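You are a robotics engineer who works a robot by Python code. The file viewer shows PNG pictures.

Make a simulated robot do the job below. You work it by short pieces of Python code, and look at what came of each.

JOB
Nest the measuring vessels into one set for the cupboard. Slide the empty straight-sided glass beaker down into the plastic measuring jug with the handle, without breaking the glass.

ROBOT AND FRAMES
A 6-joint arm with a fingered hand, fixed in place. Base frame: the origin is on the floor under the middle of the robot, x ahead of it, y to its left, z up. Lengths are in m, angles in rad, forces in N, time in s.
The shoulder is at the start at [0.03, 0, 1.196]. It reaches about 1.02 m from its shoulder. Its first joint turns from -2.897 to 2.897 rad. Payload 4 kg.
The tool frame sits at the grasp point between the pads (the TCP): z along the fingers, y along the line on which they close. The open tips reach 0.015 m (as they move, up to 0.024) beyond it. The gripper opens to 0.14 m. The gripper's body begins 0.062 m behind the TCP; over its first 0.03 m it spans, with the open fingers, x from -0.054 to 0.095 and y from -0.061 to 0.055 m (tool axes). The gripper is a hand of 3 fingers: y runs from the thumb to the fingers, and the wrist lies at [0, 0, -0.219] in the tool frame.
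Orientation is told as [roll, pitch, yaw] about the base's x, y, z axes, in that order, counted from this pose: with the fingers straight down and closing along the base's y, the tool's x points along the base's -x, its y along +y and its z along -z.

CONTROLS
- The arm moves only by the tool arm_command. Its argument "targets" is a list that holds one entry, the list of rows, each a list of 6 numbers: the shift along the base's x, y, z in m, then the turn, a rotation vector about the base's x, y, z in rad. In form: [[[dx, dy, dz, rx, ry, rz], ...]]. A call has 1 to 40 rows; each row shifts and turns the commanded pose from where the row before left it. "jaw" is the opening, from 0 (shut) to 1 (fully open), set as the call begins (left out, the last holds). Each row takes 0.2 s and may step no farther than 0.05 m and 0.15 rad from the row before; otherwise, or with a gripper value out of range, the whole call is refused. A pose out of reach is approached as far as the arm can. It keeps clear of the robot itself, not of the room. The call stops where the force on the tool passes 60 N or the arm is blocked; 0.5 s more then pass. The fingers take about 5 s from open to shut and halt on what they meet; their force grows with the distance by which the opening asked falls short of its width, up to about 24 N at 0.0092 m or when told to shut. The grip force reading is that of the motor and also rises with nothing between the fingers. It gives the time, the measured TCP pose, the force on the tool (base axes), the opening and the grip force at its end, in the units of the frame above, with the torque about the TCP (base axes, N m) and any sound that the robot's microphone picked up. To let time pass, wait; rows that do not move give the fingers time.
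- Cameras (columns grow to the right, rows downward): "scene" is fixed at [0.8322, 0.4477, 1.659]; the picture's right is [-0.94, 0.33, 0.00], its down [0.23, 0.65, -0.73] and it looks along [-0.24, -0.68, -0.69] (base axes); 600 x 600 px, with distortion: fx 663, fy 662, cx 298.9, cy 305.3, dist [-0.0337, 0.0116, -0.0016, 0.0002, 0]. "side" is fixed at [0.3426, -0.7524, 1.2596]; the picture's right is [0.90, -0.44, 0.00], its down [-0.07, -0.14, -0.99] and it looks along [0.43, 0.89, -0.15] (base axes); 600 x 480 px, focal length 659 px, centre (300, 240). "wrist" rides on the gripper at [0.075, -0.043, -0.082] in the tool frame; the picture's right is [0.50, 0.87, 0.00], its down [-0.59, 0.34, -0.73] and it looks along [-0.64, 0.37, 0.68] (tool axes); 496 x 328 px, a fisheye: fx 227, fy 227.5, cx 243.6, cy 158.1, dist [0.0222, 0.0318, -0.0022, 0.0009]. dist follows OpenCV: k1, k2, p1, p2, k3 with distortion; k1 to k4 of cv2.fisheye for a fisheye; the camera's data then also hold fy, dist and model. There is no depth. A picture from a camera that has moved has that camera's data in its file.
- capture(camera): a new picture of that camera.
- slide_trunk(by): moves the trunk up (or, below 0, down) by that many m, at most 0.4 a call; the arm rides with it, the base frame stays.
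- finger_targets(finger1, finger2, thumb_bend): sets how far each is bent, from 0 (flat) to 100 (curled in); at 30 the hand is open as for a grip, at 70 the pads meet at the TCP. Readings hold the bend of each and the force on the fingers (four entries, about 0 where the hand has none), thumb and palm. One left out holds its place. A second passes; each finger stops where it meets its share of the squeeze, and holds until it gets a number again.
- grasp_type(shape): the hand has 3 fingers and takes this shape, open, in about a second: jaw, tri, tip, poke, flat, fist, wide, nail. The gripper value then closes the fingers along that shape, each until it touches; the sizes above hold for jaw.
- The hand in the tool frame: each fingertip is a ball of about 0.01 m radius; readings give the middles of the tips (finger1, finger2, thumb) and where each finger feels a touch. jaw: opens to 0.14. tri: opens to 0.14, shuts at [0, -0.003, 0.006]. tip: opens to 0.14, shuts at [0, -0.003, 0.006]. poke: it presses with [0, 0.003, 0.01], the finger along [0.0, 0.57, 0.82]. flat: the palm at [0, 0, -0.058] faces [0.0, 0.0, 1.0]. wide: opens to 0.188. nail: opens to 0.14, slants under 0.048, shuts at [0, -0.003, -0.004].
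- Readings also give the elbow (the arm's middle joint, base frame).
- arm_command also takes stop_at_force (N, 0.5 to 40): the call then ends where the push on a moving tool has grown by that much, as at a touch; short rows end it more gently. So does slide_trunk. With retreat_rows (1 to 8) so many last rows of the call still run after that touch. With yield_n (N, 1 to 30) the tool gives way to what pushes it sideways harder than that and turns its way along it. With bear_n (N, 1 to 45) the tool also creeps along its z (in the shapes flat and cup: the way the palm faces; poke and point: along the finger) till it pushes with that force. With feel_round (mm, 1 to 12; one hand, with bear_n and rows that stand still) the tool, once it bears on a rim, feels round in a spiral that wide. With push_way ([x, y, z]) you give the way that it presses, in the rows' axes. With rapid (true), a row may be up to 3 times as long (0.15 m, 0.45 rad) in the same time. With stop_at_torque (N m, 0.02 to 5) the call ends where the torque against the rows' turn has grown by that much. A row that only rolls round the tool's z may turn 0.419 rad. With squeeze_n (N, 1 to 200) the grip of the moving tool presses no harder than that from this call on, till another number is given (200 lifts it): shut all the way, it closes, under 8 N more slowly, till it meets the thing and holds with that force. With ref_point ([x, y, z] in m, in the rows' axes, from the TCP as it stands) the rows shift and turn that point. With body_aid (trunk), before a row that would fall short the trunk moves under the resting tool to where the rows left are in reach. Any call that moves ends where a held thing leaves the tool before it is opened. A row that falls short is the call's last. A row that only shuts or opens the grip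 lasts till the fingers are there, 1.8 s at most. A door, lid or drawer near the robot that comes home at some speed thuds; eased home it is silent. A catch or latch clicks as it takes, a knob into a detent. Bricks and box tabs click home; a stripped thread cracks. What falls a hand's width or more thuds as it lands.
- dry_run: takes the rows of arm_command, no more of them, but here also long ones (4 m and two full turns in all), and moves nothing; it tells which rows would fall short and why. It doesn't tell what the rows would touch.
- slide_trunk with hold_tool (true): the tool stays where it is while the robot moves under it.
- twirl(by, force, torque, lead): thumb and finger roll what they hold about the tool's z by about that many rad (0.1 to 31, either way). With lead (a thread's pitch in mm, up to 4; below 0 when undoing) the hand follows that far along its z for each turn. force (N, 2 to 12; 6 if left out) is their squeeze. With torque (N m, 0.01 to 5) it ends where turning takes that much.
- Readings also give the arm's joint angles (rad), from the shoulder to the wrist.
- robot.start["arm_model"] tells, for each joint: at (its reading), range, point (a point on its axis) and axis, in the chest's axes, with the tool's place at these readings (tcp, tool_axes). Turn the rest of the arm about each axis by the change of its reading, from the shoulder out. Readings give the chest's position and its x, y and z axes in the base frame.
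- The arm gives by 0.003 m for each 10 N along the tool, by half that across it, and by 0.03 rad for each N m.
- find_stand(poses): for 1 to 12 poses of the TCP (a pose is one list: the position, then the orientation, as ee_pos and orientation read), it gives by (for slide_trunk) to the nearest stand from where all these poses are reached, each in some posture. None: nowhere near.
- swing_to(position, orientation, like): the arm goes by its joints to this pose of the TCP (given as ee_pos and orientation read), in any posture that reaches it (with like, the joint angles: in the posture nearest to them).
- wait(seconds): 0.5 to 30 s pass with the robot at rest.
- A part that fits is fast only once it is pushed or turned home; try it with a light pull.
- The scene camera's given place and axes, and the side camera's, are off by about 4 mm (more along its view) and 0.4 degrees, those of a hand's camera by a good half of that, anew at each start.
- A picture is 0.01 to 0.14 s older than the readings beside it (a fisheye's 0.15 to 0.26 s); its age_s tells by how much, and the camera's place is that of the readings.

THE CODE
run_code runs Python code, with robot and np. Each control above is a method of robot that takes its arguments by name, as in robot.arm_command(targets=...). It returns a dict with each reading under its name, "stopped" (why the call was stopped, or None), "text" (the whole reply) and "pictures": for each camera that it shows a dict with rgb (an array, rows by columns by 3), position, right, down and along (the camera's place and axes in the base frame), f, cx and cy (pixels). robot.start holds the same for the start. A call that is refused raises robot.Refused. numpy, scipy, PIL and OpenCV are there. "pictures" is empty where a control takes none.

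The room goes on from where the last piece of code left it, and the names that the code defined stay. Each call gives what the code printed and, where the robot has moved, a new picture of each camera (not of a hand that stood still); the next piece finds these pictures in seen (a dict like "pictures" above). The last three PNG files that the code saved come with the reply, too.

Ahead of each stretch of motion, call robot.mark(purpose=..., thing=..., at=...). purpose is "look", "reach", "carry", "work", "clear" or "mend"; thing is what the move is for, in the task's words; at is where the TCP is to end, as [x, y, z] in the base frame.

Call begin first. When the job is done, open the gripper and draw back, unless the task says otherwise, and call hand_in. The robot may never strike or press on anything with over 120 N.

Request:
begin()

```text
The code runs in /workdir/runs/start0.
time: 0.0
ee_pos: [0.5135, -0.2813, 1.2926]
orientation: [-0.001, 0.0, -0.001]
wrist_force: [0.2, -0.5, -0.4]
wrist_torque: [0.02, 0.03, -0.01]
finger_gap: 0.1398
gripper_force: 0.0
shape: jaw
bend: [30.0, 30.0, 30.0]
finger forces: [0.0, 0.1, 0.0, 0.0, 0.0, 0.0]
fingertips: [[0.0705, 0.0403, 0.0059], [-0.0702, 0.0396, 0.006], [0.0002, -0.08, 0.0053]]
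joint angles: [0.527, 0.346, 0.0, 1.651, 0.0, 1.569, -2.098]
elbow: [0.1392, -0.0656, 1.5389]
trunk travel left (down, up): [-0.195, 0.395]
chest position: [-0.0001, 0.0008, 1.1955]
chest axes: [[1.0, -0.0002, -0.0002], [0.0002, 1.0, 0.0], [0.0002, 0.0, 1.0]]
at 0 s; pictures: scene, wrist, side
```

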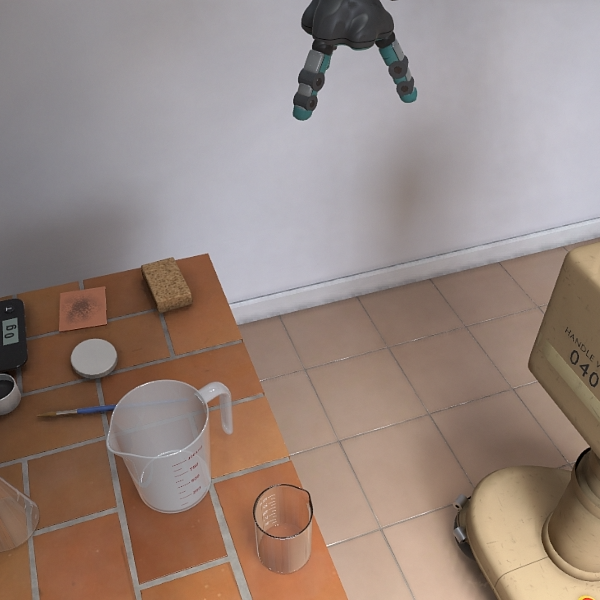

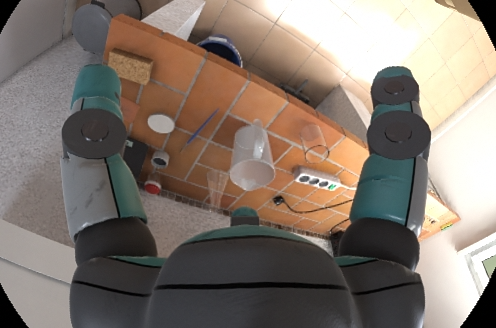

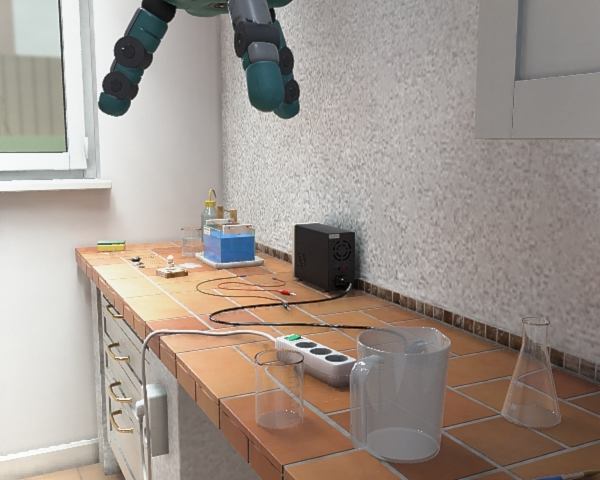

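```python
from PIL import Image
import cv2
S=robot.start
print(S.keys())
P=S['pictures']
for k,v in P.items():
    print(k,{a:b for a,b in v.items() if a!='rgb'}, v['rgb'].shape)
print(S['arm_model'])
def crop(p,box,s,name):
    im=Image.fromarray(p['rgb']).crop(box)
    im=im.resize((im.width*s,im.height*s),Image.LANCZOS); im.save(name)
crop(P['scene'],(90,360,330,590),4,'a.png')
crop(P['side'],(240,310,470,475),5,'b.png')
crop(P['wrist'],(190,100,350,220),6,'c.png')
```

```text
dict_keys(['stopped', 'text', 'time', 'ee_pos', 'orientation', 'wrist_force', 'wrist_torque', 'finger_gap', 'gripper_force', 'shape', 'bend', 'finger forces', 'fingertips', 'joint angles', 'elbow', 'trunk travel left (down, up)', 'chest position', 'chest axes', 'pictures', 'arm_model'])
scene {'position': array([0.8322, 0.4477, 1.659 ]), 'right': array([-0.9426,  0.3339,  0.    ]), 'down': array([ 0.2299,  0.649 , -0.7252]), 'along': array([-0.2421, -0.6836, -0.6886]), 'f': 663.0, 'cx': 298.9, 'cy': 305.3, 'fy': 662.0, 'dist': array([-0.0337,  0.0116, -0.0016,  0.0002,  0.    ]), 'model': 'radial', 'age_s': 0.03} (600, 600, 3)
wrist {'position': array([ 0.4382, -0.324 ,  1.3752]), 'right': array([-5.001e-01,  8.659e-01, -4.000e-04]), 'down': array([0.588 , 0.3399, 0.734 ]), 'along': array([ 0.6358,  0.3668, -0.6792]), 'f': 227.0, 'cx': 243.6, 'cy': 158.1, 'fy': 227.5, 'dist': array([ 0.0222,  0.0318, -0.0022,  0.0009]), 'model': 'fisheye', 'age_s': 0.18} (328, 496, 3)
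side {'position': array([ 0.3426, -0.7524,  1.2596]), 'right': array([ 0.898, -0.44 ,  0.   ]), 'down': array([-0.068 , -0.1389, -0.988 ]), 'along': array([ 0.4347,  0.8872, -0.1546]), 'f': 659.4, 'cx': 300.0, 'cy': 240.0, 'age_s': 0.025} (480, 600, 3)
{'at': [0.52726, 0.34558, 0.0, 1.65073, 0.00035, 1.56975, -2.09806], 'range': [[-2.86234, 2.86234], [-0.90757, 1.46608], [0.0, 0.0], [0.48869, 2.9147], [-2.86234, 2.86234], [-2.00713, 2.00713], [-3.00197, 3.00197]], 'point': [[0.0298, 0.0, -0.1654], [0.0298, 0.0001, 0.0003], [0.0617, -0.0186, 0.103], [0.1363, -0.062, 0.3428], [0.4257, -0.2305, 0.316], [0.5121, -0.2808, 0.316], [0.5122, -0.2808, 0.251]], 'axis': [[0.0002, 0.0, -1.0], [0.0, 0.0, 0.0], [0.0, 0.0, 0.0], [0.0, 0.0, 0.0], [0.8642, -0.5032, 0.0002], [0.5032, 0.8642, 0.0004], [0.0013, -0.0003, -1.0]], 'slides': [False, False, False, False, False, False, False], 'tcp': [0.5124, -0.2809, 0.097], 'tool_axes': [[-1.0, 0.0, -0.0013], [0.0, 1.0, -0.0003], [0.0013, -0.0003, -1.0]]}
at 0 s; pictures: a.png, b.png, c.png
```

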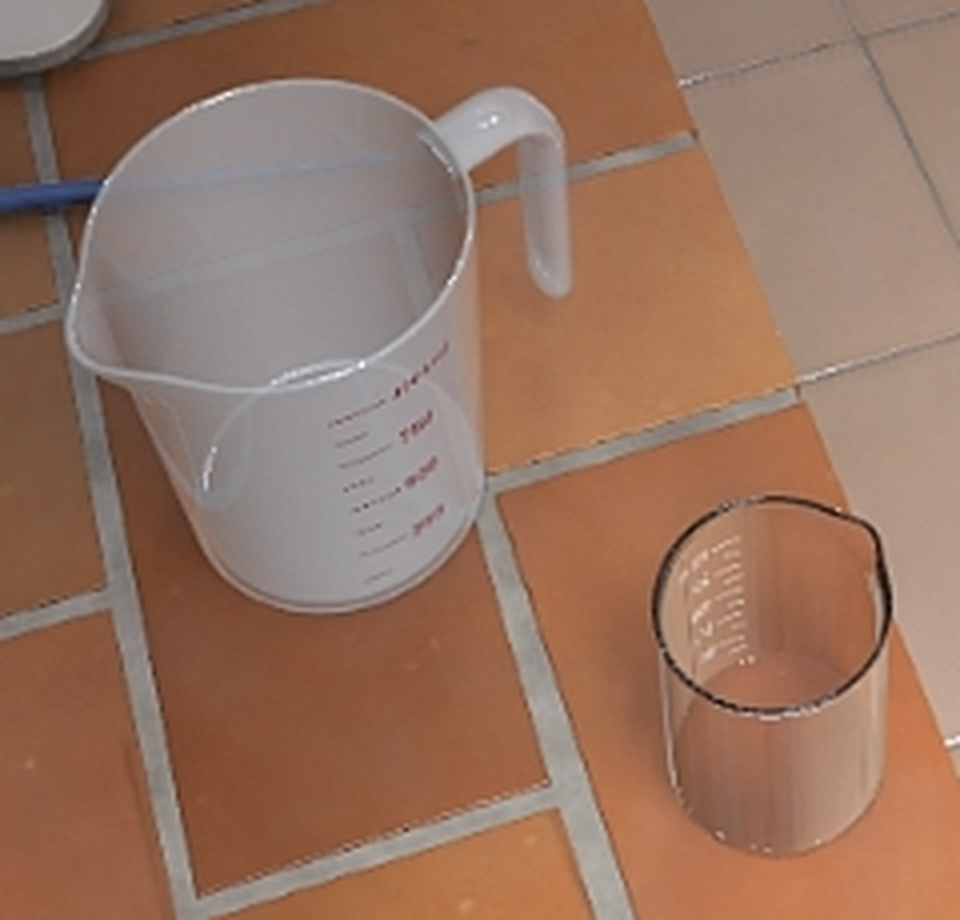

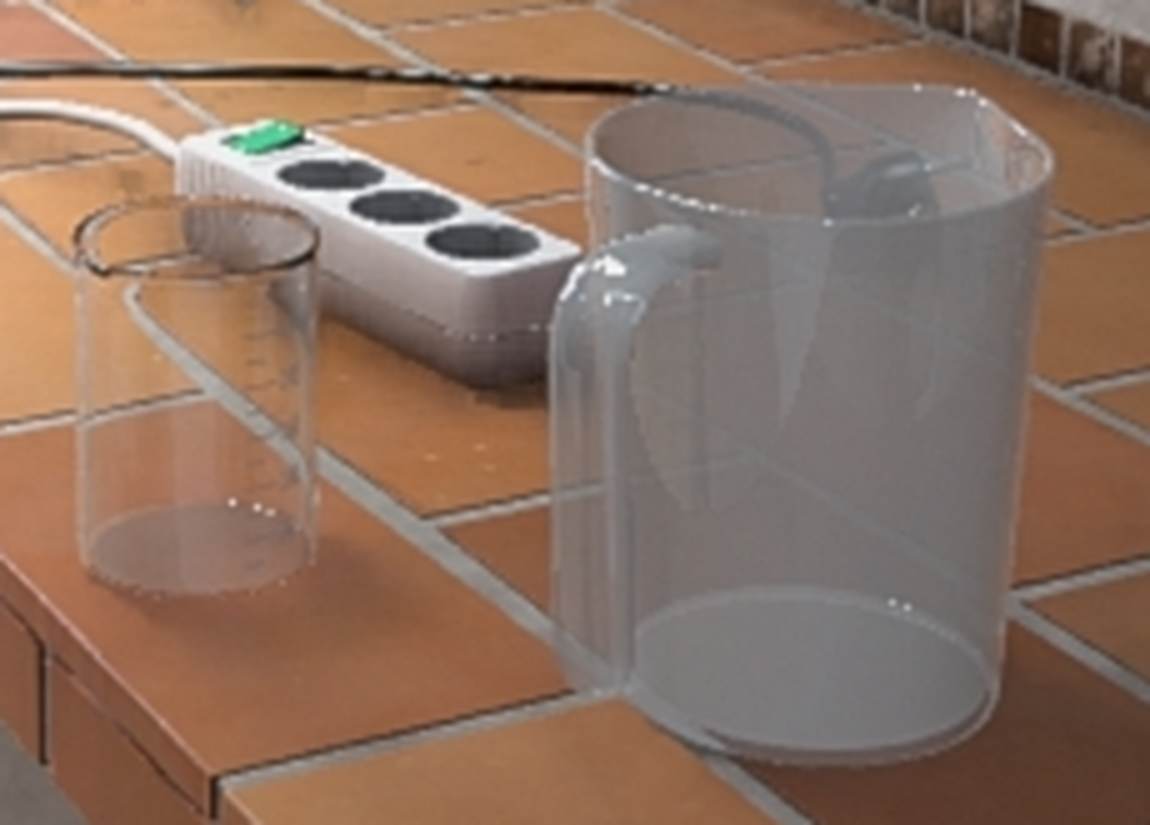

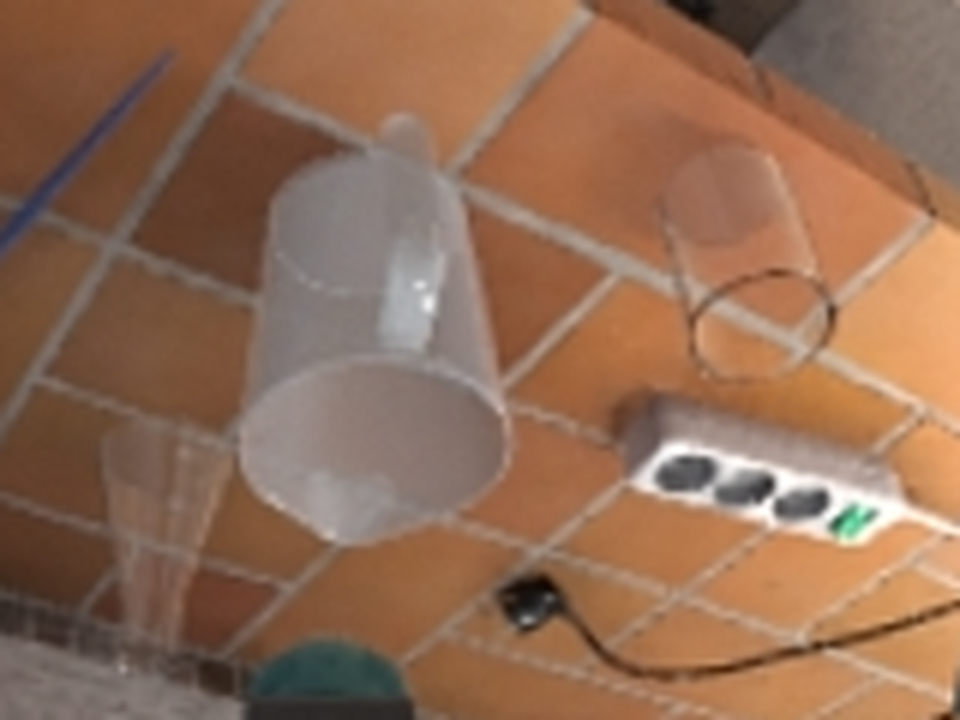

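```python
from scipy.optimize import least_squares
def proj(p,X):
    X=np.atleast_2d(X)-p['position']
    R=np.array([p['right'],p['down'],p['along']]); c=X@R.T
    fx=p['f'];fy=p.get('fy',fx); m=p.get('model')
    x=c[:,0]/c[:,2];y=c[:,1]/c[:,2]
    if m=='radial':
        k1,k2,p1,p2,k3=p['dist'];r2=x*x+y*y;d=1+k1*r2+k2*r2**2+k3*r2**3
        x,y=x*d+2*p1*x*y+p2*(r2+2*x*x),y*d+p1*(r2+2*y*y)+2*p2*x*y
    elif m=='fisheye':
        r=np.hypot(c[:,0],c[:,1]);th=np.arctan2(r,c[:,2]);k=p['dist']
        td=th*(1+k[0]*th**2+k[1]*th**4+k[2]*th**6+k[3]*th**8)
        x=c[:,0]/r*td;y=c[:,1]/r*td
    return np.c_[fx*x+p['cx'],fy*y+p['cy']]
def ray(p,uv):
    fx=p['f'];fy=p.get('fy',fx); m=p.get('model')
    K=np.array([[fx,0,p['cx']],[0,fy,p['cy']],[0,0,1.]])
    uv=np.array(uv,float).reshape(-1,1,2)
    if m=='radial': n=cv2.undistortPoints(uv,K,np.array(p['dist']))
    elif m=='fisheye': n=cv2.fisheye.undistortPoints(uv,K,np.array(p['dist']))
    else: n=cv2.undistortPoints(uv,K,np.zeros(5))
    n=n.reshape(-1,2)
    d=n[:,:1]*p['right']+n[:,1:]*p['down']+p['along']
    return d/np.linalg.norm(d,axis=1,keepdims=True)
def tri(obs):
    A=np.zeros((3,3));b=np.zeros(3)
    for p,uv in obs:
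        d=ray(p,uv)[0];M=np.eye(3)-np.outer(d,d);A+=M;b+=M@p['position']
    X=np.linalg.solve(A,b)
    return X,[np.round(proj(p,X)[0]-uv,1) for p,uv in obs]
def un(pts,box,s): return np.array(pts,float)/s+np.array(box[:2])-0.5
th=np.linspace(0,2*np.pi,720)
def circ(c): return np.c_[c[0]+c[3]*np.cos(th),c[1]+c[3]*np.sin(th),c[2]+0*th]
def cres(c,obs):
    r=[]
    for p,pts in obs:
        q=proj(p,circ(c))
        for u in pts:
            d=np.linalg.norm(q-u,axis=1);i=min(d.argmin(),len(q)-2)
            t=q[i+1]-q[i];t/=np.linalg.norm(t);r.append(t[0]*(u-q[i])[1]-t[1]*(u-q[i])[0])
    return np.array(r)
def fitc(obs,c0):
    o=least_squares(cres,c0,args=(obs,),x_scale=0.01,diff_step=1e-4)
    return o.x,np.round(o.fun,1)
A=lambda pts:(P['scene'],un(pts,(90,360),4))
B=lambda pts:(P['side'],un(pts,(240,310),5))
C=lambda pts:(P['wrist'],un(pts,(190,100),6))
br=[A([(656,610),(672,550),(720,508),(770,498),(888,610),(870,665),(820,705),(770,714),(710,700),(668,660)]),
    B([(77,243),(130,205),(200,198),(280,208),(317,235),(280,264),(200,275)]),
    C([(692,340),(720,290),(775,271),(820,285),(833,320),(800,365),(740,381)])]
bb=[A([(672,790),(720,838),(780,855),(840,832),(878,775)]),
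    B([(85,555),(130,586),(200,594),(280,580),(315,545),(200,502),(130,515)]),
    C([(663,200),(690,155),(735,143),(770,160)])]
jr=[A([(105,185),(160,128),(230,92),(300,82),(380,97),(440,140),(470,210),(450,285),(400,345),(330,378),(260,389)]),
    B([(588,145),(620,110),(680,92),(620,180),(700,205),(800,220),(900,219),(1000,203),(1050,165)]),
    C([(241,440),(270,390),(330,360),(400,357),(470,380),(510,440),(480,495),(265,495)])]
jb=[A([(205,545),(250,592),(320,613),(400,597),(460,550),(484,495)]),
    B([(660,728),(730,755),(820,766),(920,755),(980,725),(998,690)]),
    C([(272,200),(300,168),(350,152)])]
for n,o,c0 in [('br',br,[.65,0,1,.03]),('bb',bb,[.65,0,.9,.03]),('jr',jr,[.75,-.1,1.05,.06]),('jb',jb,[.75,-.1,.9,.05])]:
    c,r=fitc(o,c0);print(n,c.round(4),r)
    c,r=fitc(o[:2],c0);print(n,c.round(4),r)
```

```text
br [0.7172 0.0689 0.9518 0.0349] [ 0.2  0.6  0.8  0.1 -1.7 -1.  -0.2 -0.   0.6  0.8  3.4 -0.3 -1.2 -2.1
 -3.1 -0.3  0.6 -0.9 -0.8 -0.4 -0.3  0.4  1.2  1.2]
br [0.7171 0.0686 0.9514 0.035 ] [ 0.2  0.6  0.7 -0.  -1.8 -0.9 -0.1  0.1  0.8  0.9  3.2  0.  -0.9 -1.8
 -3.4 -0.6  0.3]
bb [ 0.7169  0.0699  0.8566 -0.0326] [ 3.1  0.2 -0.3 -1.4 -1.4  3.3  1.1 -0.1 -0.9 -2.3 -0.4  0.2 -0.8 -0.8
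 -0.7 -0.9]
bb [ 0.7166  0.0693  0.8567 -0.0331] [ 2.9  0.4 -0.1 -1.4 -1.7  2.9  0.8 -0.4 -1.2 -2.6 -0.4  0.1]
jr [ 0.8274 -0.0737  1.002   0.0586] [ 1.5  1.   0.9  0.1 -0.8 -1.7 -1.5 -1.3 -0.1 -0.6 -0.7  3.3  0.7 -0.1
  2.6  1.3  1.   0.3 -0.2 -2.4  0.  -0.5 -0.3 -0.6 -0.7  0.1  0.9  0.9]
jr [ 0.8271 -0.0739  1.0018  0.0585] [ 1.8  1.1  1.   0.1 -0.9 -1.9 -1.6 -1.4 -0.1 -0.4 -0.6  3.2  0.8  0.1
  2.3  1.1  0.8  0.1 -0.3 -2.4]
jb [ 0.8301 -0.0857  0.8282 -0.046 ] [  2.1  -1.   -1.8  -0.7   1.3   3.2   7.1  -5.8 -11.4  -6.3   3.9  11.7
  -1.4  -6.7  -7.2]
jb [ 0.8261 -0.1053  0.8278 -0.0604] [-2.7 -0.1  1.7  1.8  0.1 -3.2  7.6 -3.7 -9.3 -5.9  2.6 10.4]
at 0 s; pictures: none, as the robot has not moved
```

```python
from scipy.spatial.transform import Rotation as Rot
R0=np.diag([-1.,1,-1])
def Rtool(o): return Rot.from_euler('xyz',o).as_matrix()@R0
def tipsW(r): return np.array(r['ee_pos'])+np.array(r['fingertips'])@Rtool(r['orientation']).T
print(tipsW(S))
for k in P: print(k,proj(P[k],tipsW(S)).round(1))
def overlay(p,box,s,name,curves=(),pts=()):
    im=Image.fromarray(p['rgb']).crop(box)
    im=np.array(im.resize((im.width*s,im.height*s),Image.LANCZOS))
    for c in curves:
        q=(proj(p,c)+0.5-np.array(box[:2]))*s
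        for u in q[::8]: cv2.circle(im,(int(round(u[0])),int(round(u[1]))),1,(0,255,0),-1)
    for X in pts:
        u=(proj(p,X)[0]+0.5-np.array(box[:2]))*s
        cv2.drawMarker(im,(int(u[0]),int(u[1])),(255,255,0),cv2.MARKER_CROSS,12,1)
    Image.fromarray(im).save(name)
overlay(P['scene'],(270,0,440,140),6,'a.png',pts=tipsW(S))
overlay(P['side'],(80,0,320,140),5,'b.png',pts=tipsW(S))
overlay(P['wrist'],(0,0,496,328),2,'c.png',pts=tipsW(S))
```

```text
[[ 0.44304033 -0.24093544  1.2866597 ]
 [ 0.58373956 -0.24177624  1.2865604 ]
 [ 0.51321999 -0.36130502  1.28738   ]]
scene [[409.1  91.2]
 [302.3 108.6]
 [321.7  60.3]]
wrist [[386.9  88.1]
 [241.7 217.1]
 [ 99.7  89.8]]
side [[119.7 100.2]
 [290.3 104.3]
 [270.2  92.3]]
at 0 s; pictures: a.png, b.png, c.png
```

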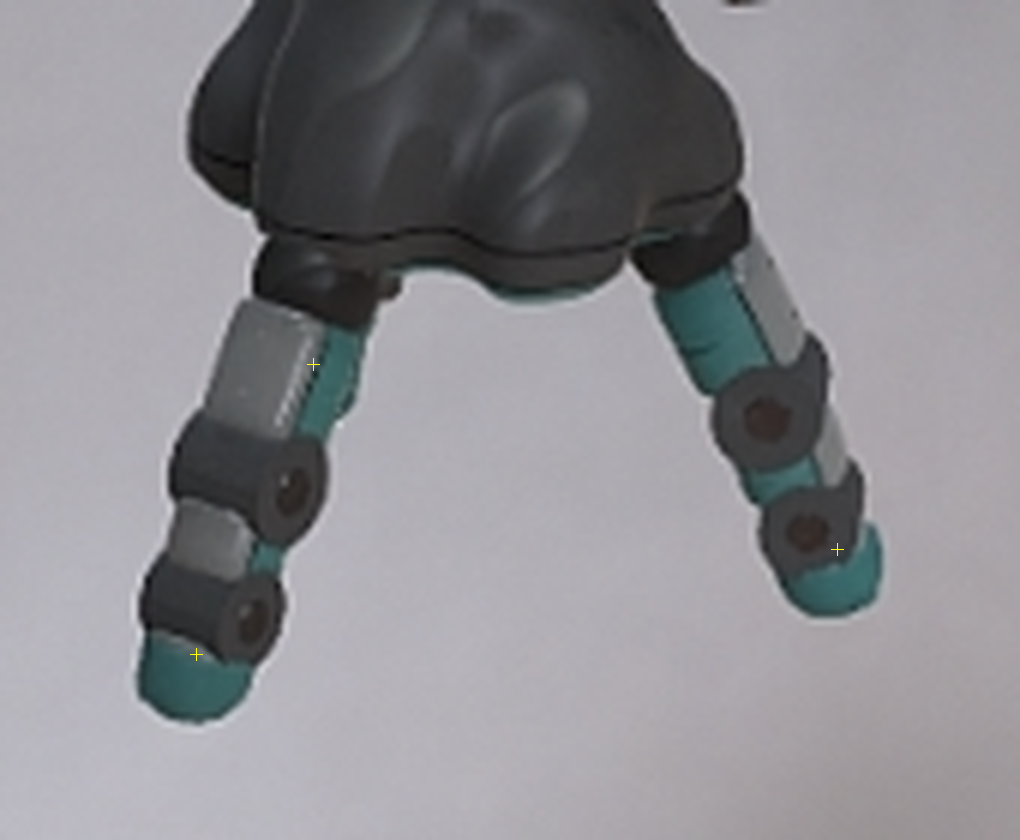

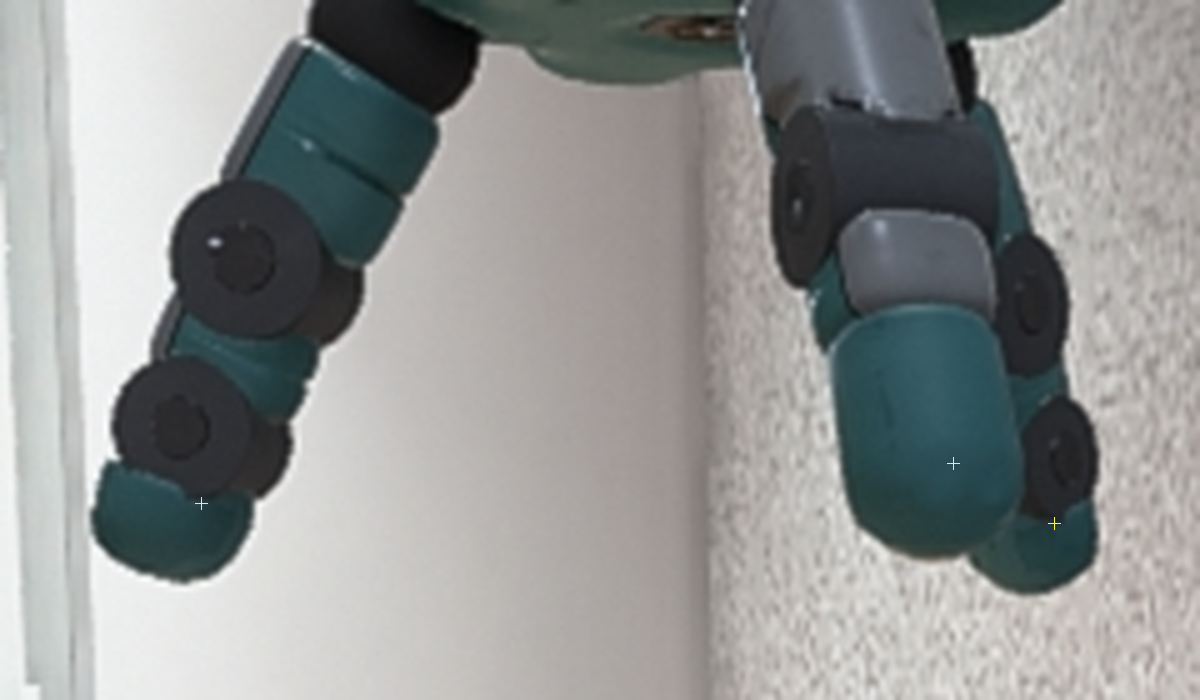

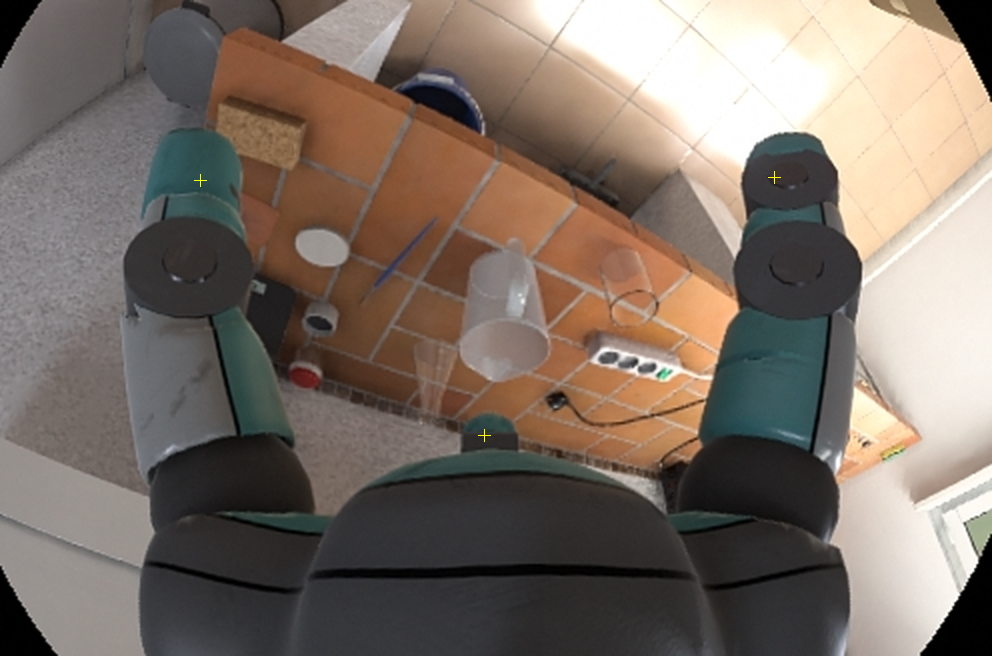

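```python
def adj(p,d):
    q=dict(p);R=Rot.from_rotvec(d[3:]).as_matrix()
    q['position']=p['position']+d[:3]
    for k in('right','down','along'): q[k]=R@p[k]
    return q
def hit(p,uv,z):
    d=ray(p,uv);return p['position']+d*((z-p['position'][2])/d[:,2:3])
def cres2(c,p,pts):
    X=hit(p,pts,c[2]);a=np.arctan2(X[:,1]-c[1],X[:,0]-c[0]);sg=np.sign(np.hypot(X[:,0]-c[0],X[:,1]-c[1])-c[3])
    q=proj(p,circ(c));r=[]
    for u,s in zip(pts,sg):
        d=np.linalg.norm((q[1:]+q[:-1])/2-u,axis=1);i=d.argmin();t=q[i+1]-q[i];t/=np.linalg.norm(t)
        r.append(s*abs(t[0]*(u-q[i])[1]-t[1]*(u-q[i])[0]))
    return np.array(r)
names=['scene','side','wrist']
J=[[A([(490,485)]),B([(622,690)]),C([(452,178)])],[A([(798,394)]),B([(222,780)]),C([(585,12)])],[A([(565,795)]),B([(415,535)]),C([(620,268)])]]
tw=tipsW(S)
tipobs=[(0,tw[0],un([(830,563)],(270,0),6)),(0,tw[1],un([(194,667)],(270,0),6)),(1,tw[0],un([(175,508)],(80,0),5)),(1,tw[1],un([(1032,528)],(80,0),5)),(1,tw[2],un([(930,470)],(80,0),5))]
def res(x):
    cams=[adj(P[n],x[6*i:6*i+6]) for i,n in enumerate(names)]
    zt,bx,by,bh,brr,bbr,jx,jy,jh,jrr,jbr=x[18:29];r=[]
    for o,c in[(br,[bx,by,zt+bh,brr]),(bb,[bx,by,zt+.001,bbr]),(jr,[jx,jy,zt+jh,jrr]),(jb,[jx,jy,zt+.001,jbr])]:
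        for cam,(p,pts) in zip(cams,o): r+=list(cres2(c,cam,pts)/0.6)
    for k,j in enumerate(J):
        for cam,(p,pts) in zip(cams,j): r+=list((proj(cam,[*x[29+2*k:31+2*k],zt])-pts)[0]/1.)
    for i,X,u in tipobs: r+=list((proj(cams[i],X)-u)[0]/1.5)
    for i,s in enumerate([1,1,.6]): r+=list(x[6*i:6*i+3]/(.004*s))+list(x[6*i+3:6*i+6]/(.006*s))
    return np.array(r)
x0=np.r_[np.zeros(18),.856,.717,.069,.095,.035,.033,.827,-.074,.146,.0585,.05,np.concatenate([hit(*j[0],.856)[0,:2] for j in J])]
o=least_squares(res,x0,x_scale=.005,loss='soft_l1')
X0=o.x;print(X0[:18].reshape(3,6).round(4));print(X0[18:29].round(4));print(o.fun.round(1))
print(np.sqrt(np.diag(np.linalg.inv(o.jac.T@o.jac)))[18:29].round(4))
D={n:X0[6*i:6*i+6] for i,n in enumerate(names)}
Q={n:adj(P[n],D[n]) for n in names}
zt,bx,by,bh,brr,bbr,jx,jy,jh,jrr,jbr=X0[18:29]
cs=[circ(c) for c in([bx,by,zt+bh,brr],[bx,by,zt,bbr],[jx,jy,zt+jh,jrr],[jx,jy,zt,jbr])]
overlay(Q['scene'],(90,360,330,590),4,'a.png',cs);overlay(Q['side'],(240,310,470,475),5,'b.png',cs);overlay(Q['wrist'],(190,100,350,220),6,'c.png',cs)
print('cab',ray(Q['side'],[(476,138),(599,138)]),hit(Q['wrist'],[(2,221),(40,237),(72,247)],1.258))
print('spouts',hit(Q['scene'],A([(872,525)])[1],zt+bh)-[bx,by,0],hit(Q['scene'],A([(72,352)])[1],zt+jh)-[jx,jy,0])
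```

```text
[[-0.0014  0.0003  0.0017 -0.0011 -0.0003 -0.0002]
 [ 0.0015  0.     -0.0011  0.0035 -0.0019 -0.0043]
 [ 0.0006 -0.0003 -0.0007 -0.0012  0.0009 -0.0006]]
[ 0.8589  0.7173  0.0683  0.0949  0.0346  0.0329  0.8274 -0.0753  0.1451
  0.0587  0.0501]
[-1.3  0.1  1.4  1.  -0.4  0.2  0.5 -0.1  0.1 -0.2 -0.1 -0.4 -0.5 -0.5
 -0.7 -0.2 -0.3 -0.8  0.3  0.8  0.3 -0.2  0.5  0.8  2.7 -0.3  0.5 -0.1
  0.1 -0.  -0.8 -1.1 -0.7  0.8 -0.1 -0.9 -1.3  0.   0.3 -0.8  0.7  0.3
  0.6 -0.2 -1.1 -1.7 -0.5 -0.1  1.5  0.2 -0.6  0.  -0.1  0.2  0.4 -0.2
  0.1 -0.4 -0.1  0.2 -0.3  0.   0.6  0.2 -0.1 -0.   0.3  0.4 -0.8 -1.4
 -0.4  0.6  1.  -0.   0.6  0.5 -0.  -0.3 -0.3  0.5  0.6  0.4 -0.6 -0.8
 -0.1 -1.1 -0.4 -0.8 -0.4  0.2  0.   0.4 -0.   0.3 -0.2  0.3 -0.4  0.7
 -2.6  1.  -0.1 -0.  -0.1 -0.5 -0.   0.1  0.1 -0.   0.4 -0.2 -0.2 -0.4
  0.1  0.4 -0.2 -0.  -0.   0.4  0.  -0.3  0.6 -0.3 -0.7  0.2 -0.1 -0.3
 -0.3  0.3 -0.2]
[0.0024 0.0018 0.0023 0.0007 0.0003 0.0004 0.0019 0.0021 0.0008 0.0003
 0.0005]
cab [[0.65772747 0.75325281 0.0021868 ]
 [0.77149308 0.63623426 0.00209419]] [[ 0.98226879 -0.61447884  1.258     ]
 [ 0.98145604 -0.5157873   1.258     ]
 [ 0.96295798 -0.43584183  1.258     ]]
spouts [[-0.03676759 -0.014679    0.95376563]] [[0.06654829 0.02471417 1.00395242]]
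at 0 s; pictures: a.png, b.png, c.png
```

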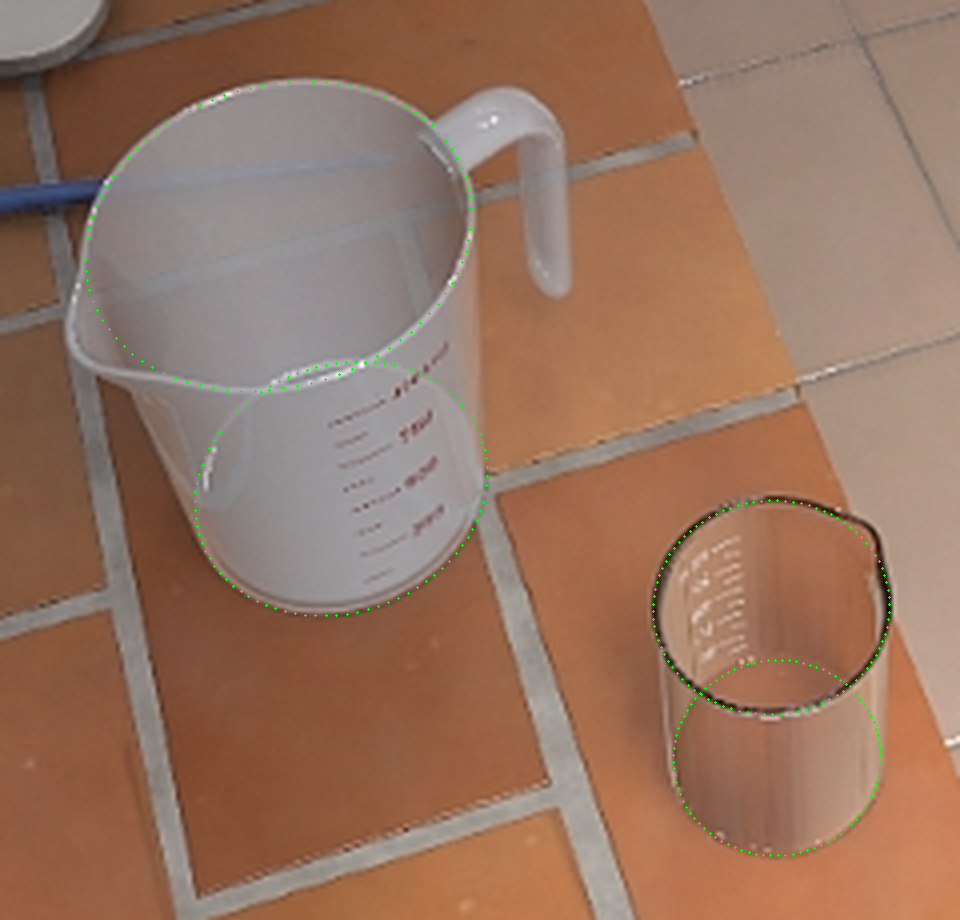

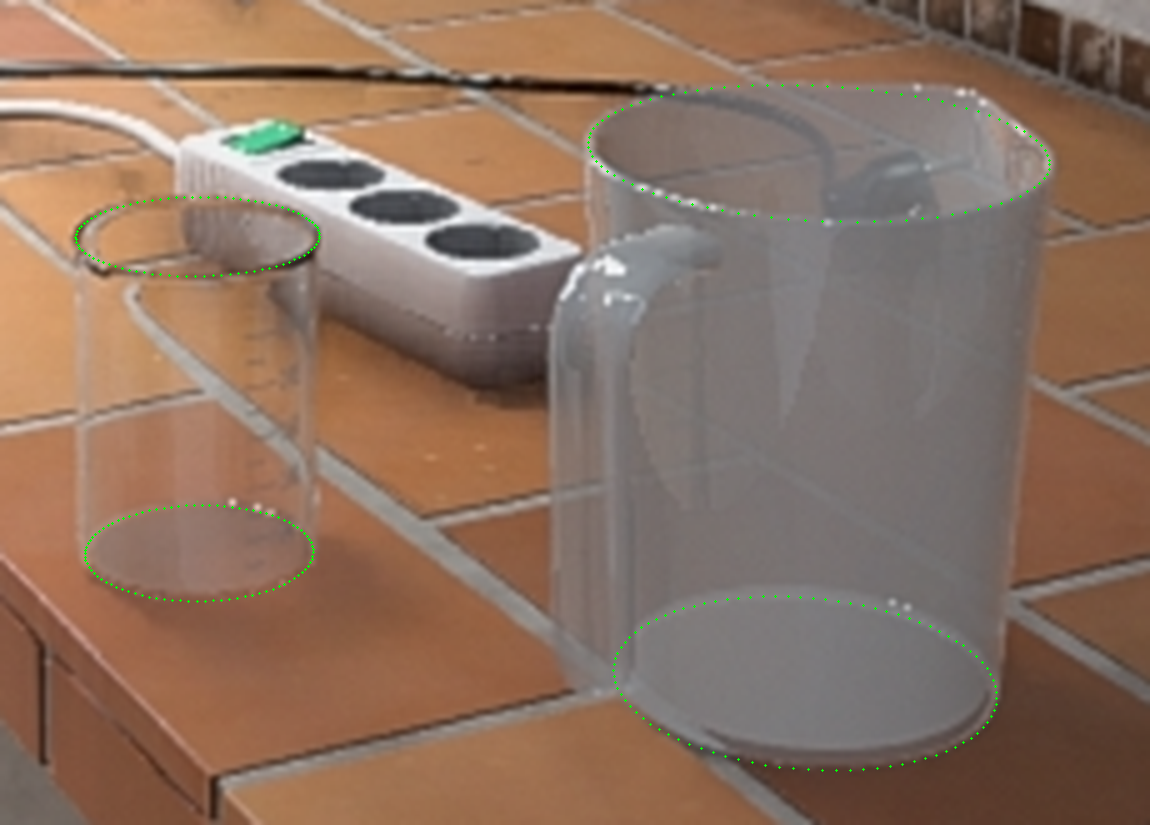

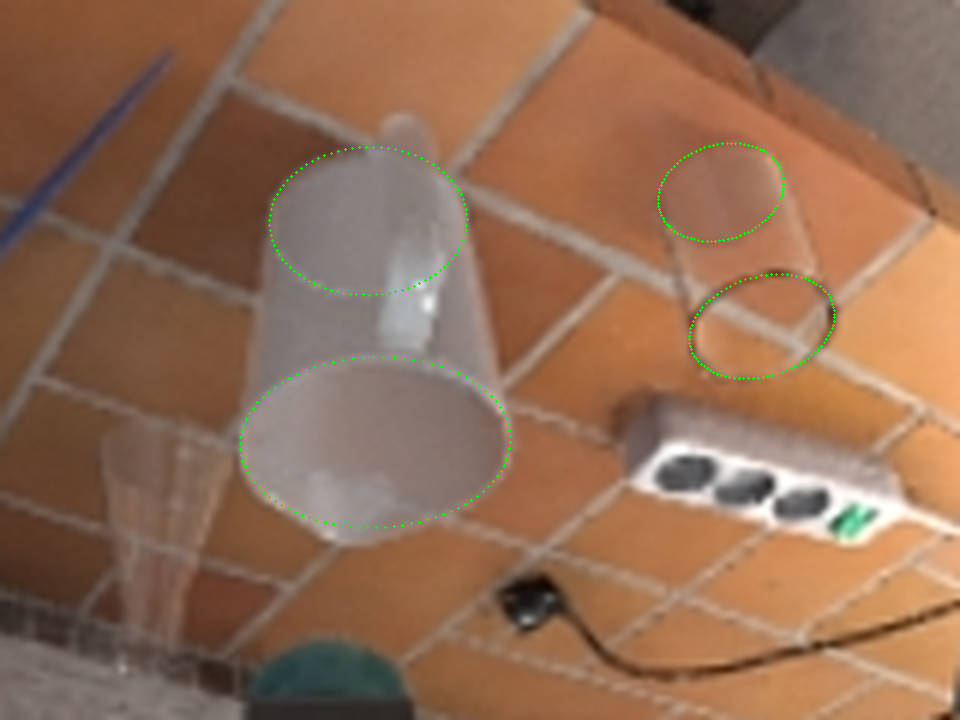

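```python
yaw=-0.15
for poses in ([[bx,by,.955,0,0,yaw]],[[jx,jy,.958,0,0,yaw]],[[jx,jy,1.12,0,0,yaw]],[[bx,by,.955,0,0,yaw],[bx,by,1.12,0,0,yaw],[jx,jy,1.12,0,0,yaw],[jx,jy,1.04,0,0,yaw],[jx,jy,.955,0,0,yaw]]):
    print(robot.find_stand(poses=poses)['text'])
p0=np.array(S['ee_pos'])
W=[p0,[bx,by,1.03],[bx,by,.955],[bx,by,1.12],[jx,jy,1.12],[jx,jy,1.08],[jx,jy,1.04],[jx,jy,1.0],[jx,jy,.955]]
rows=[list(np.array(b)-np.array(a))+[0,0,0] for a,b in zip(W[:-1],W[1:])];rows[0][5]=yaw
print(robot.dry_run(targets=[rows])['text'])
```

```text
by: 0.0
by: None
by: None
by: None
would fall short: row 4, 5, 8 (row 4: the arm is stretched; short by 0.022 m and 0.0 rad; the last pose is in reach with the trunk moved by -0.05 m; with body_aid the robot looks for a place from which the rows are in reach)
fingertips at the last pose, as now bent (base frame): [[0.763, -0.025, 0.949], [0.902, -0.046, 0.949], [0.815, -0.154, 0.949]]
at 0 s; pictures: scene, wrist, side
```

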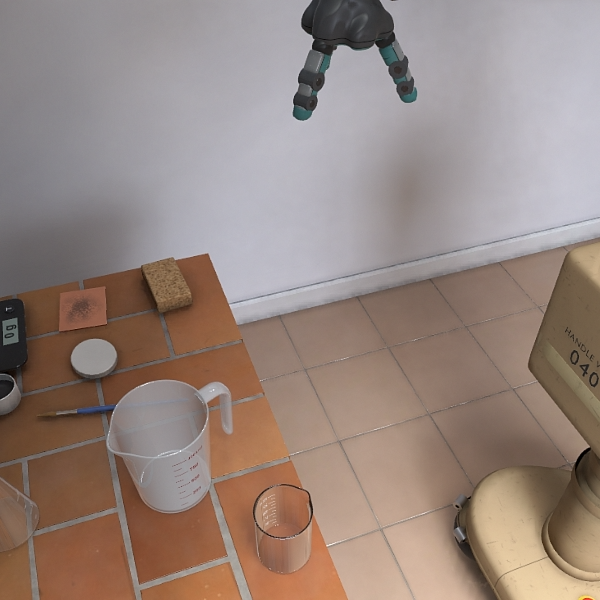

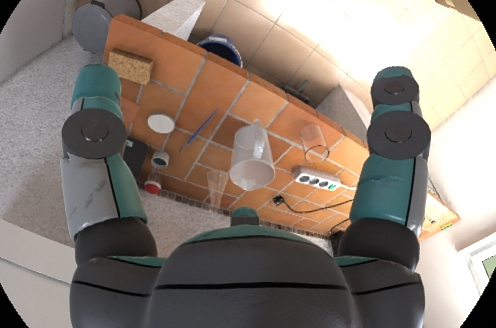

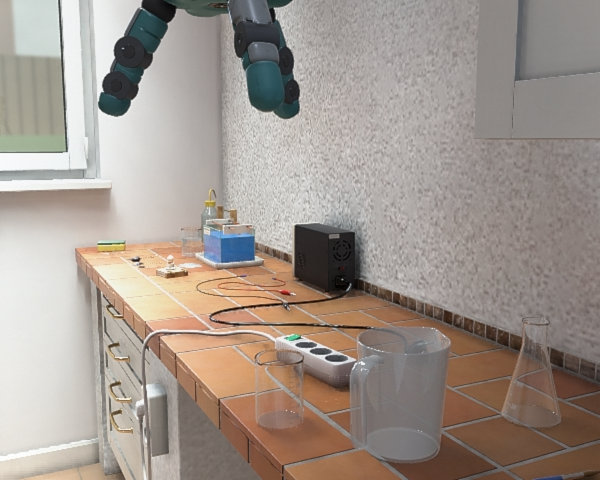

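```python
def Rdes(x,y,beta):
    a=np.arctan2(y,x-0.03)
    return Rot.from_rotvec(beta*np.array([np.sin(a),-np.cos(a),0]))*Rot.from_euler('z',a-np.pi/6)
def mkrows(ps,Rs):
    return [[float(v) for v in list(np.array(ps[i+1])-np.array(ps[i]))+list((Rs[i+1]*Rs[i].inv()).as_rotvec())] for i in range(len(ps)-1)]
for beta in (0.08,0.10,0.12):
    Rb=Rdes(bx,by,beta);Rj=Rdes(jx,jy,beta)
    W=[p0,[bx,by,1.0],[bx,by,.955],[bx,by,1.125],[jx,jy,1.125],[jx,jy,1.08],[jx+.002,jy,1.04],[jx+.004,jy,1.0],[jx+.005,jy,.955]]
    Rs=[Rot.from_euler('xyz',S['orientation'])]+[Rb]*3+[Rj]*5
    print(beta,robot.dry_run(targets=[mkrows(W,Rs)])['text'])
print('handle top',tri([(Q['scene'],A([(490,112)])[1][0]),(Q['side'],B([(640,240)])[1][0])]))
```

```text
0.08 every row is in reach
fingertips at the last pose, as now bent (base frame): [[0.798, -0.002, 0.946], [0.912, -0.083, 0.956], [0.786, -0.14, 0.946]]
0.1 every row is in reach
fingertips at the last pose, as now bent (base frame): [[0.798, -0.002, 0.945], [0.912, -0.083, 0.957], [0.786, -0.14, 0.945]]
0.12 every row is in reach
fingertips at the last pose, as now bent (base frame): [[0.799, -0.002, 0.944], [0.912, -0.083, 0.959], [0.786, -0.14, 0.944]]
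handle top (array([ 0.7552511 , -0.10354597,  0.99865016]), [array([-0.7, -0.2]), array([-0.8,  0.2])])
at 0 s; pictures: scene, wrist, side
```

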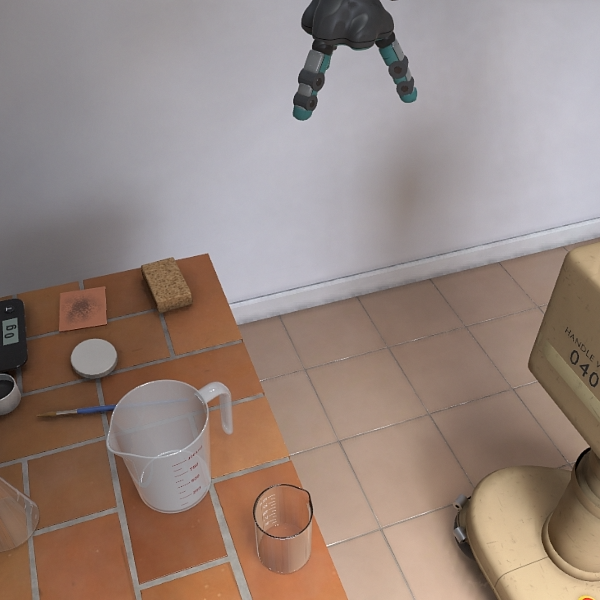

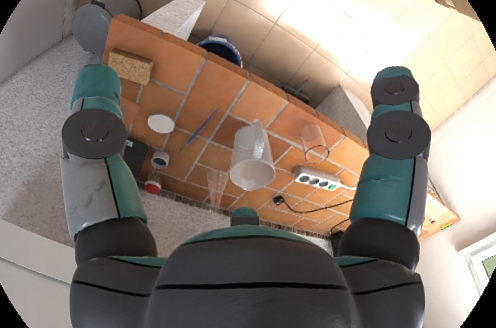

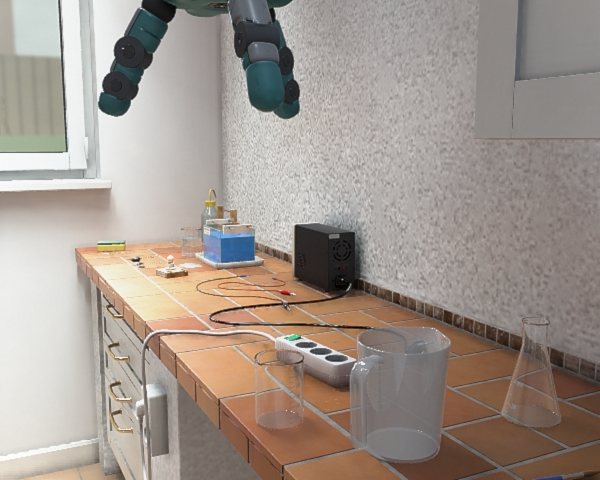

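```python
from scipy.spatial.transform import Slerp
beta=0.10;Rb=Rdes(bx,by,beta);Rj=Rdes(jx,jy,beta)
def bez(C,t):
    C=[np.array(c,float) for c in C]
    while len(C)>1: C=[a*(1-t)+b*t for a,b in zip(C[:-1],C[1:])]
    return C[0]
def path(C,Ra,Rb_,n,rotend=1.0):
    tt=np.linspace(0,1,400);pp=np.array([bez(C,t) for t in tt]);L=np.r_[0,np.cumsum(np.linalg.norm(np.diff(pp,axis=0),axis=1))]
    u=np.linspace(0,1,n+1);s=3*u**2-2*u**3
    ps=[bez(C,t) for t in np.interp(s*L[-1],L,tt)]
    sl=Slerp([0,1],Rot.concatenate([Ra,Rb_]))
    return ps,[sl(min(1,x/rotend)) for x in s]
goal=[bx,by,0.992]
ps,Rs=path([p0,[bx,by,1.15],goal],Rot.from_euler('xyz',S['orientation']),Rb,24,0.9)
robot.mark(purpose='reach',thing='glass beaker',at=[float(bx),float(by),0.955])
r=robot.arm_command(targets=[mkrows(ps,Rs)],jaw=0.05)
print(r['text'],Rb.as_euler('xyz'))
```

```text
time: 5.2
ee_pos: [0.7165, 0.0691, 0.9909]
orientation: [0.05, -0.091, -0.425]
wrist_force: [-0.4, -0.1, 1.2]
wrist_torque: [0.0, 0.01, 0.0]
finger_gap: 0.0024
gripper_force: 0.0
shape: jaw
bend: [69.0, 69.0, 68.0]
finger forces: [0.0, 0.1, 0.0, 0.0, 0.0, 0.0]
fingertips: [[0.0103, 0.0064, 0.0061], [-0.0099, 0.0061, 0.0059], [0.0002, -0.0129, 0.0056]]
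joint angles: [-0.099, 0.949, 0.0, 2.201, 0.0, 1.47, -1.049]
elbow: [0.3243, 0.0323, 1.4078]
joints allow a turn about the tool's z of: [4.014, -1.92]
trunk travel left (down, up): [-0.195, 0.395]
chest position: [0.0001, 0.001, 1.1955]
chest axes: [[1.0, 0.0, -0.0003], [0.0, 1.0, -0.0001], [0.0003, 0.0001, 1.0]] [ 0.05012531 -0.08656635 -0.4267593 ]
at 5 s; pictures: scene, wrist, side
```

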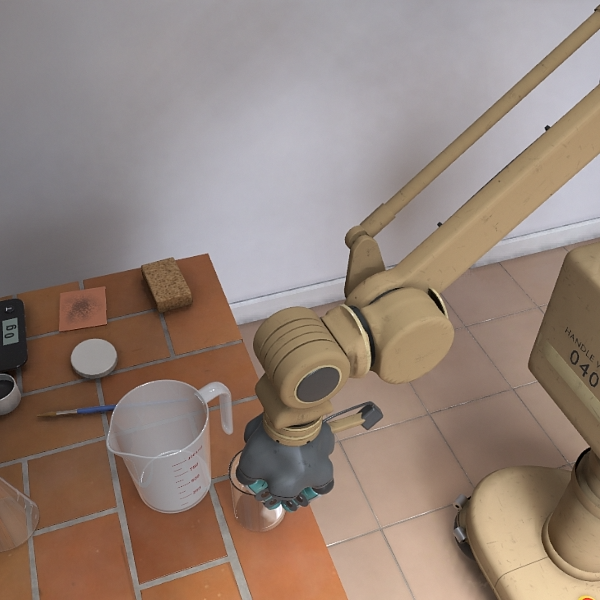

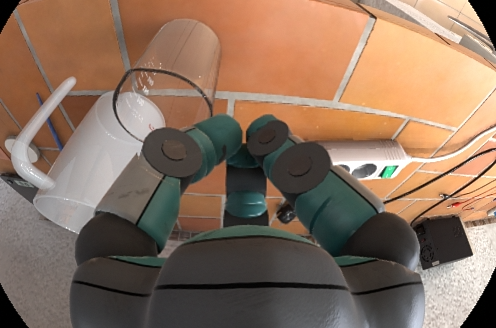

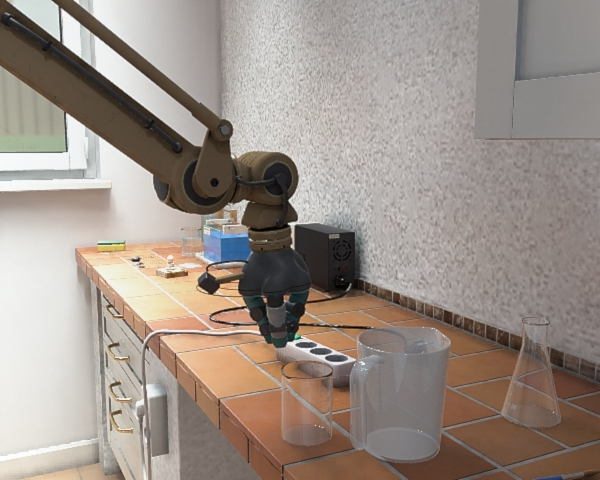

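```python
P1=dict(seen);r1=r
crop(P1['scene'],(90,360,330,590),4,'a.png')
crop(P1['side'],(240,270,470,475),5,'b.png')
crop(P1['wrist'],(0,0,300,250),4,'c.png')
print(r['stopped'])
for k in P1: print(k,np.abs(P1[k]['rgb'].astype(int)-r['pictures'][k]['rgb']).mean() if k in r['pictures'] else None)
```

```text
None
scene None
wrist None
side None
at 5 s; pictures: a.png, b.png, c.png
```

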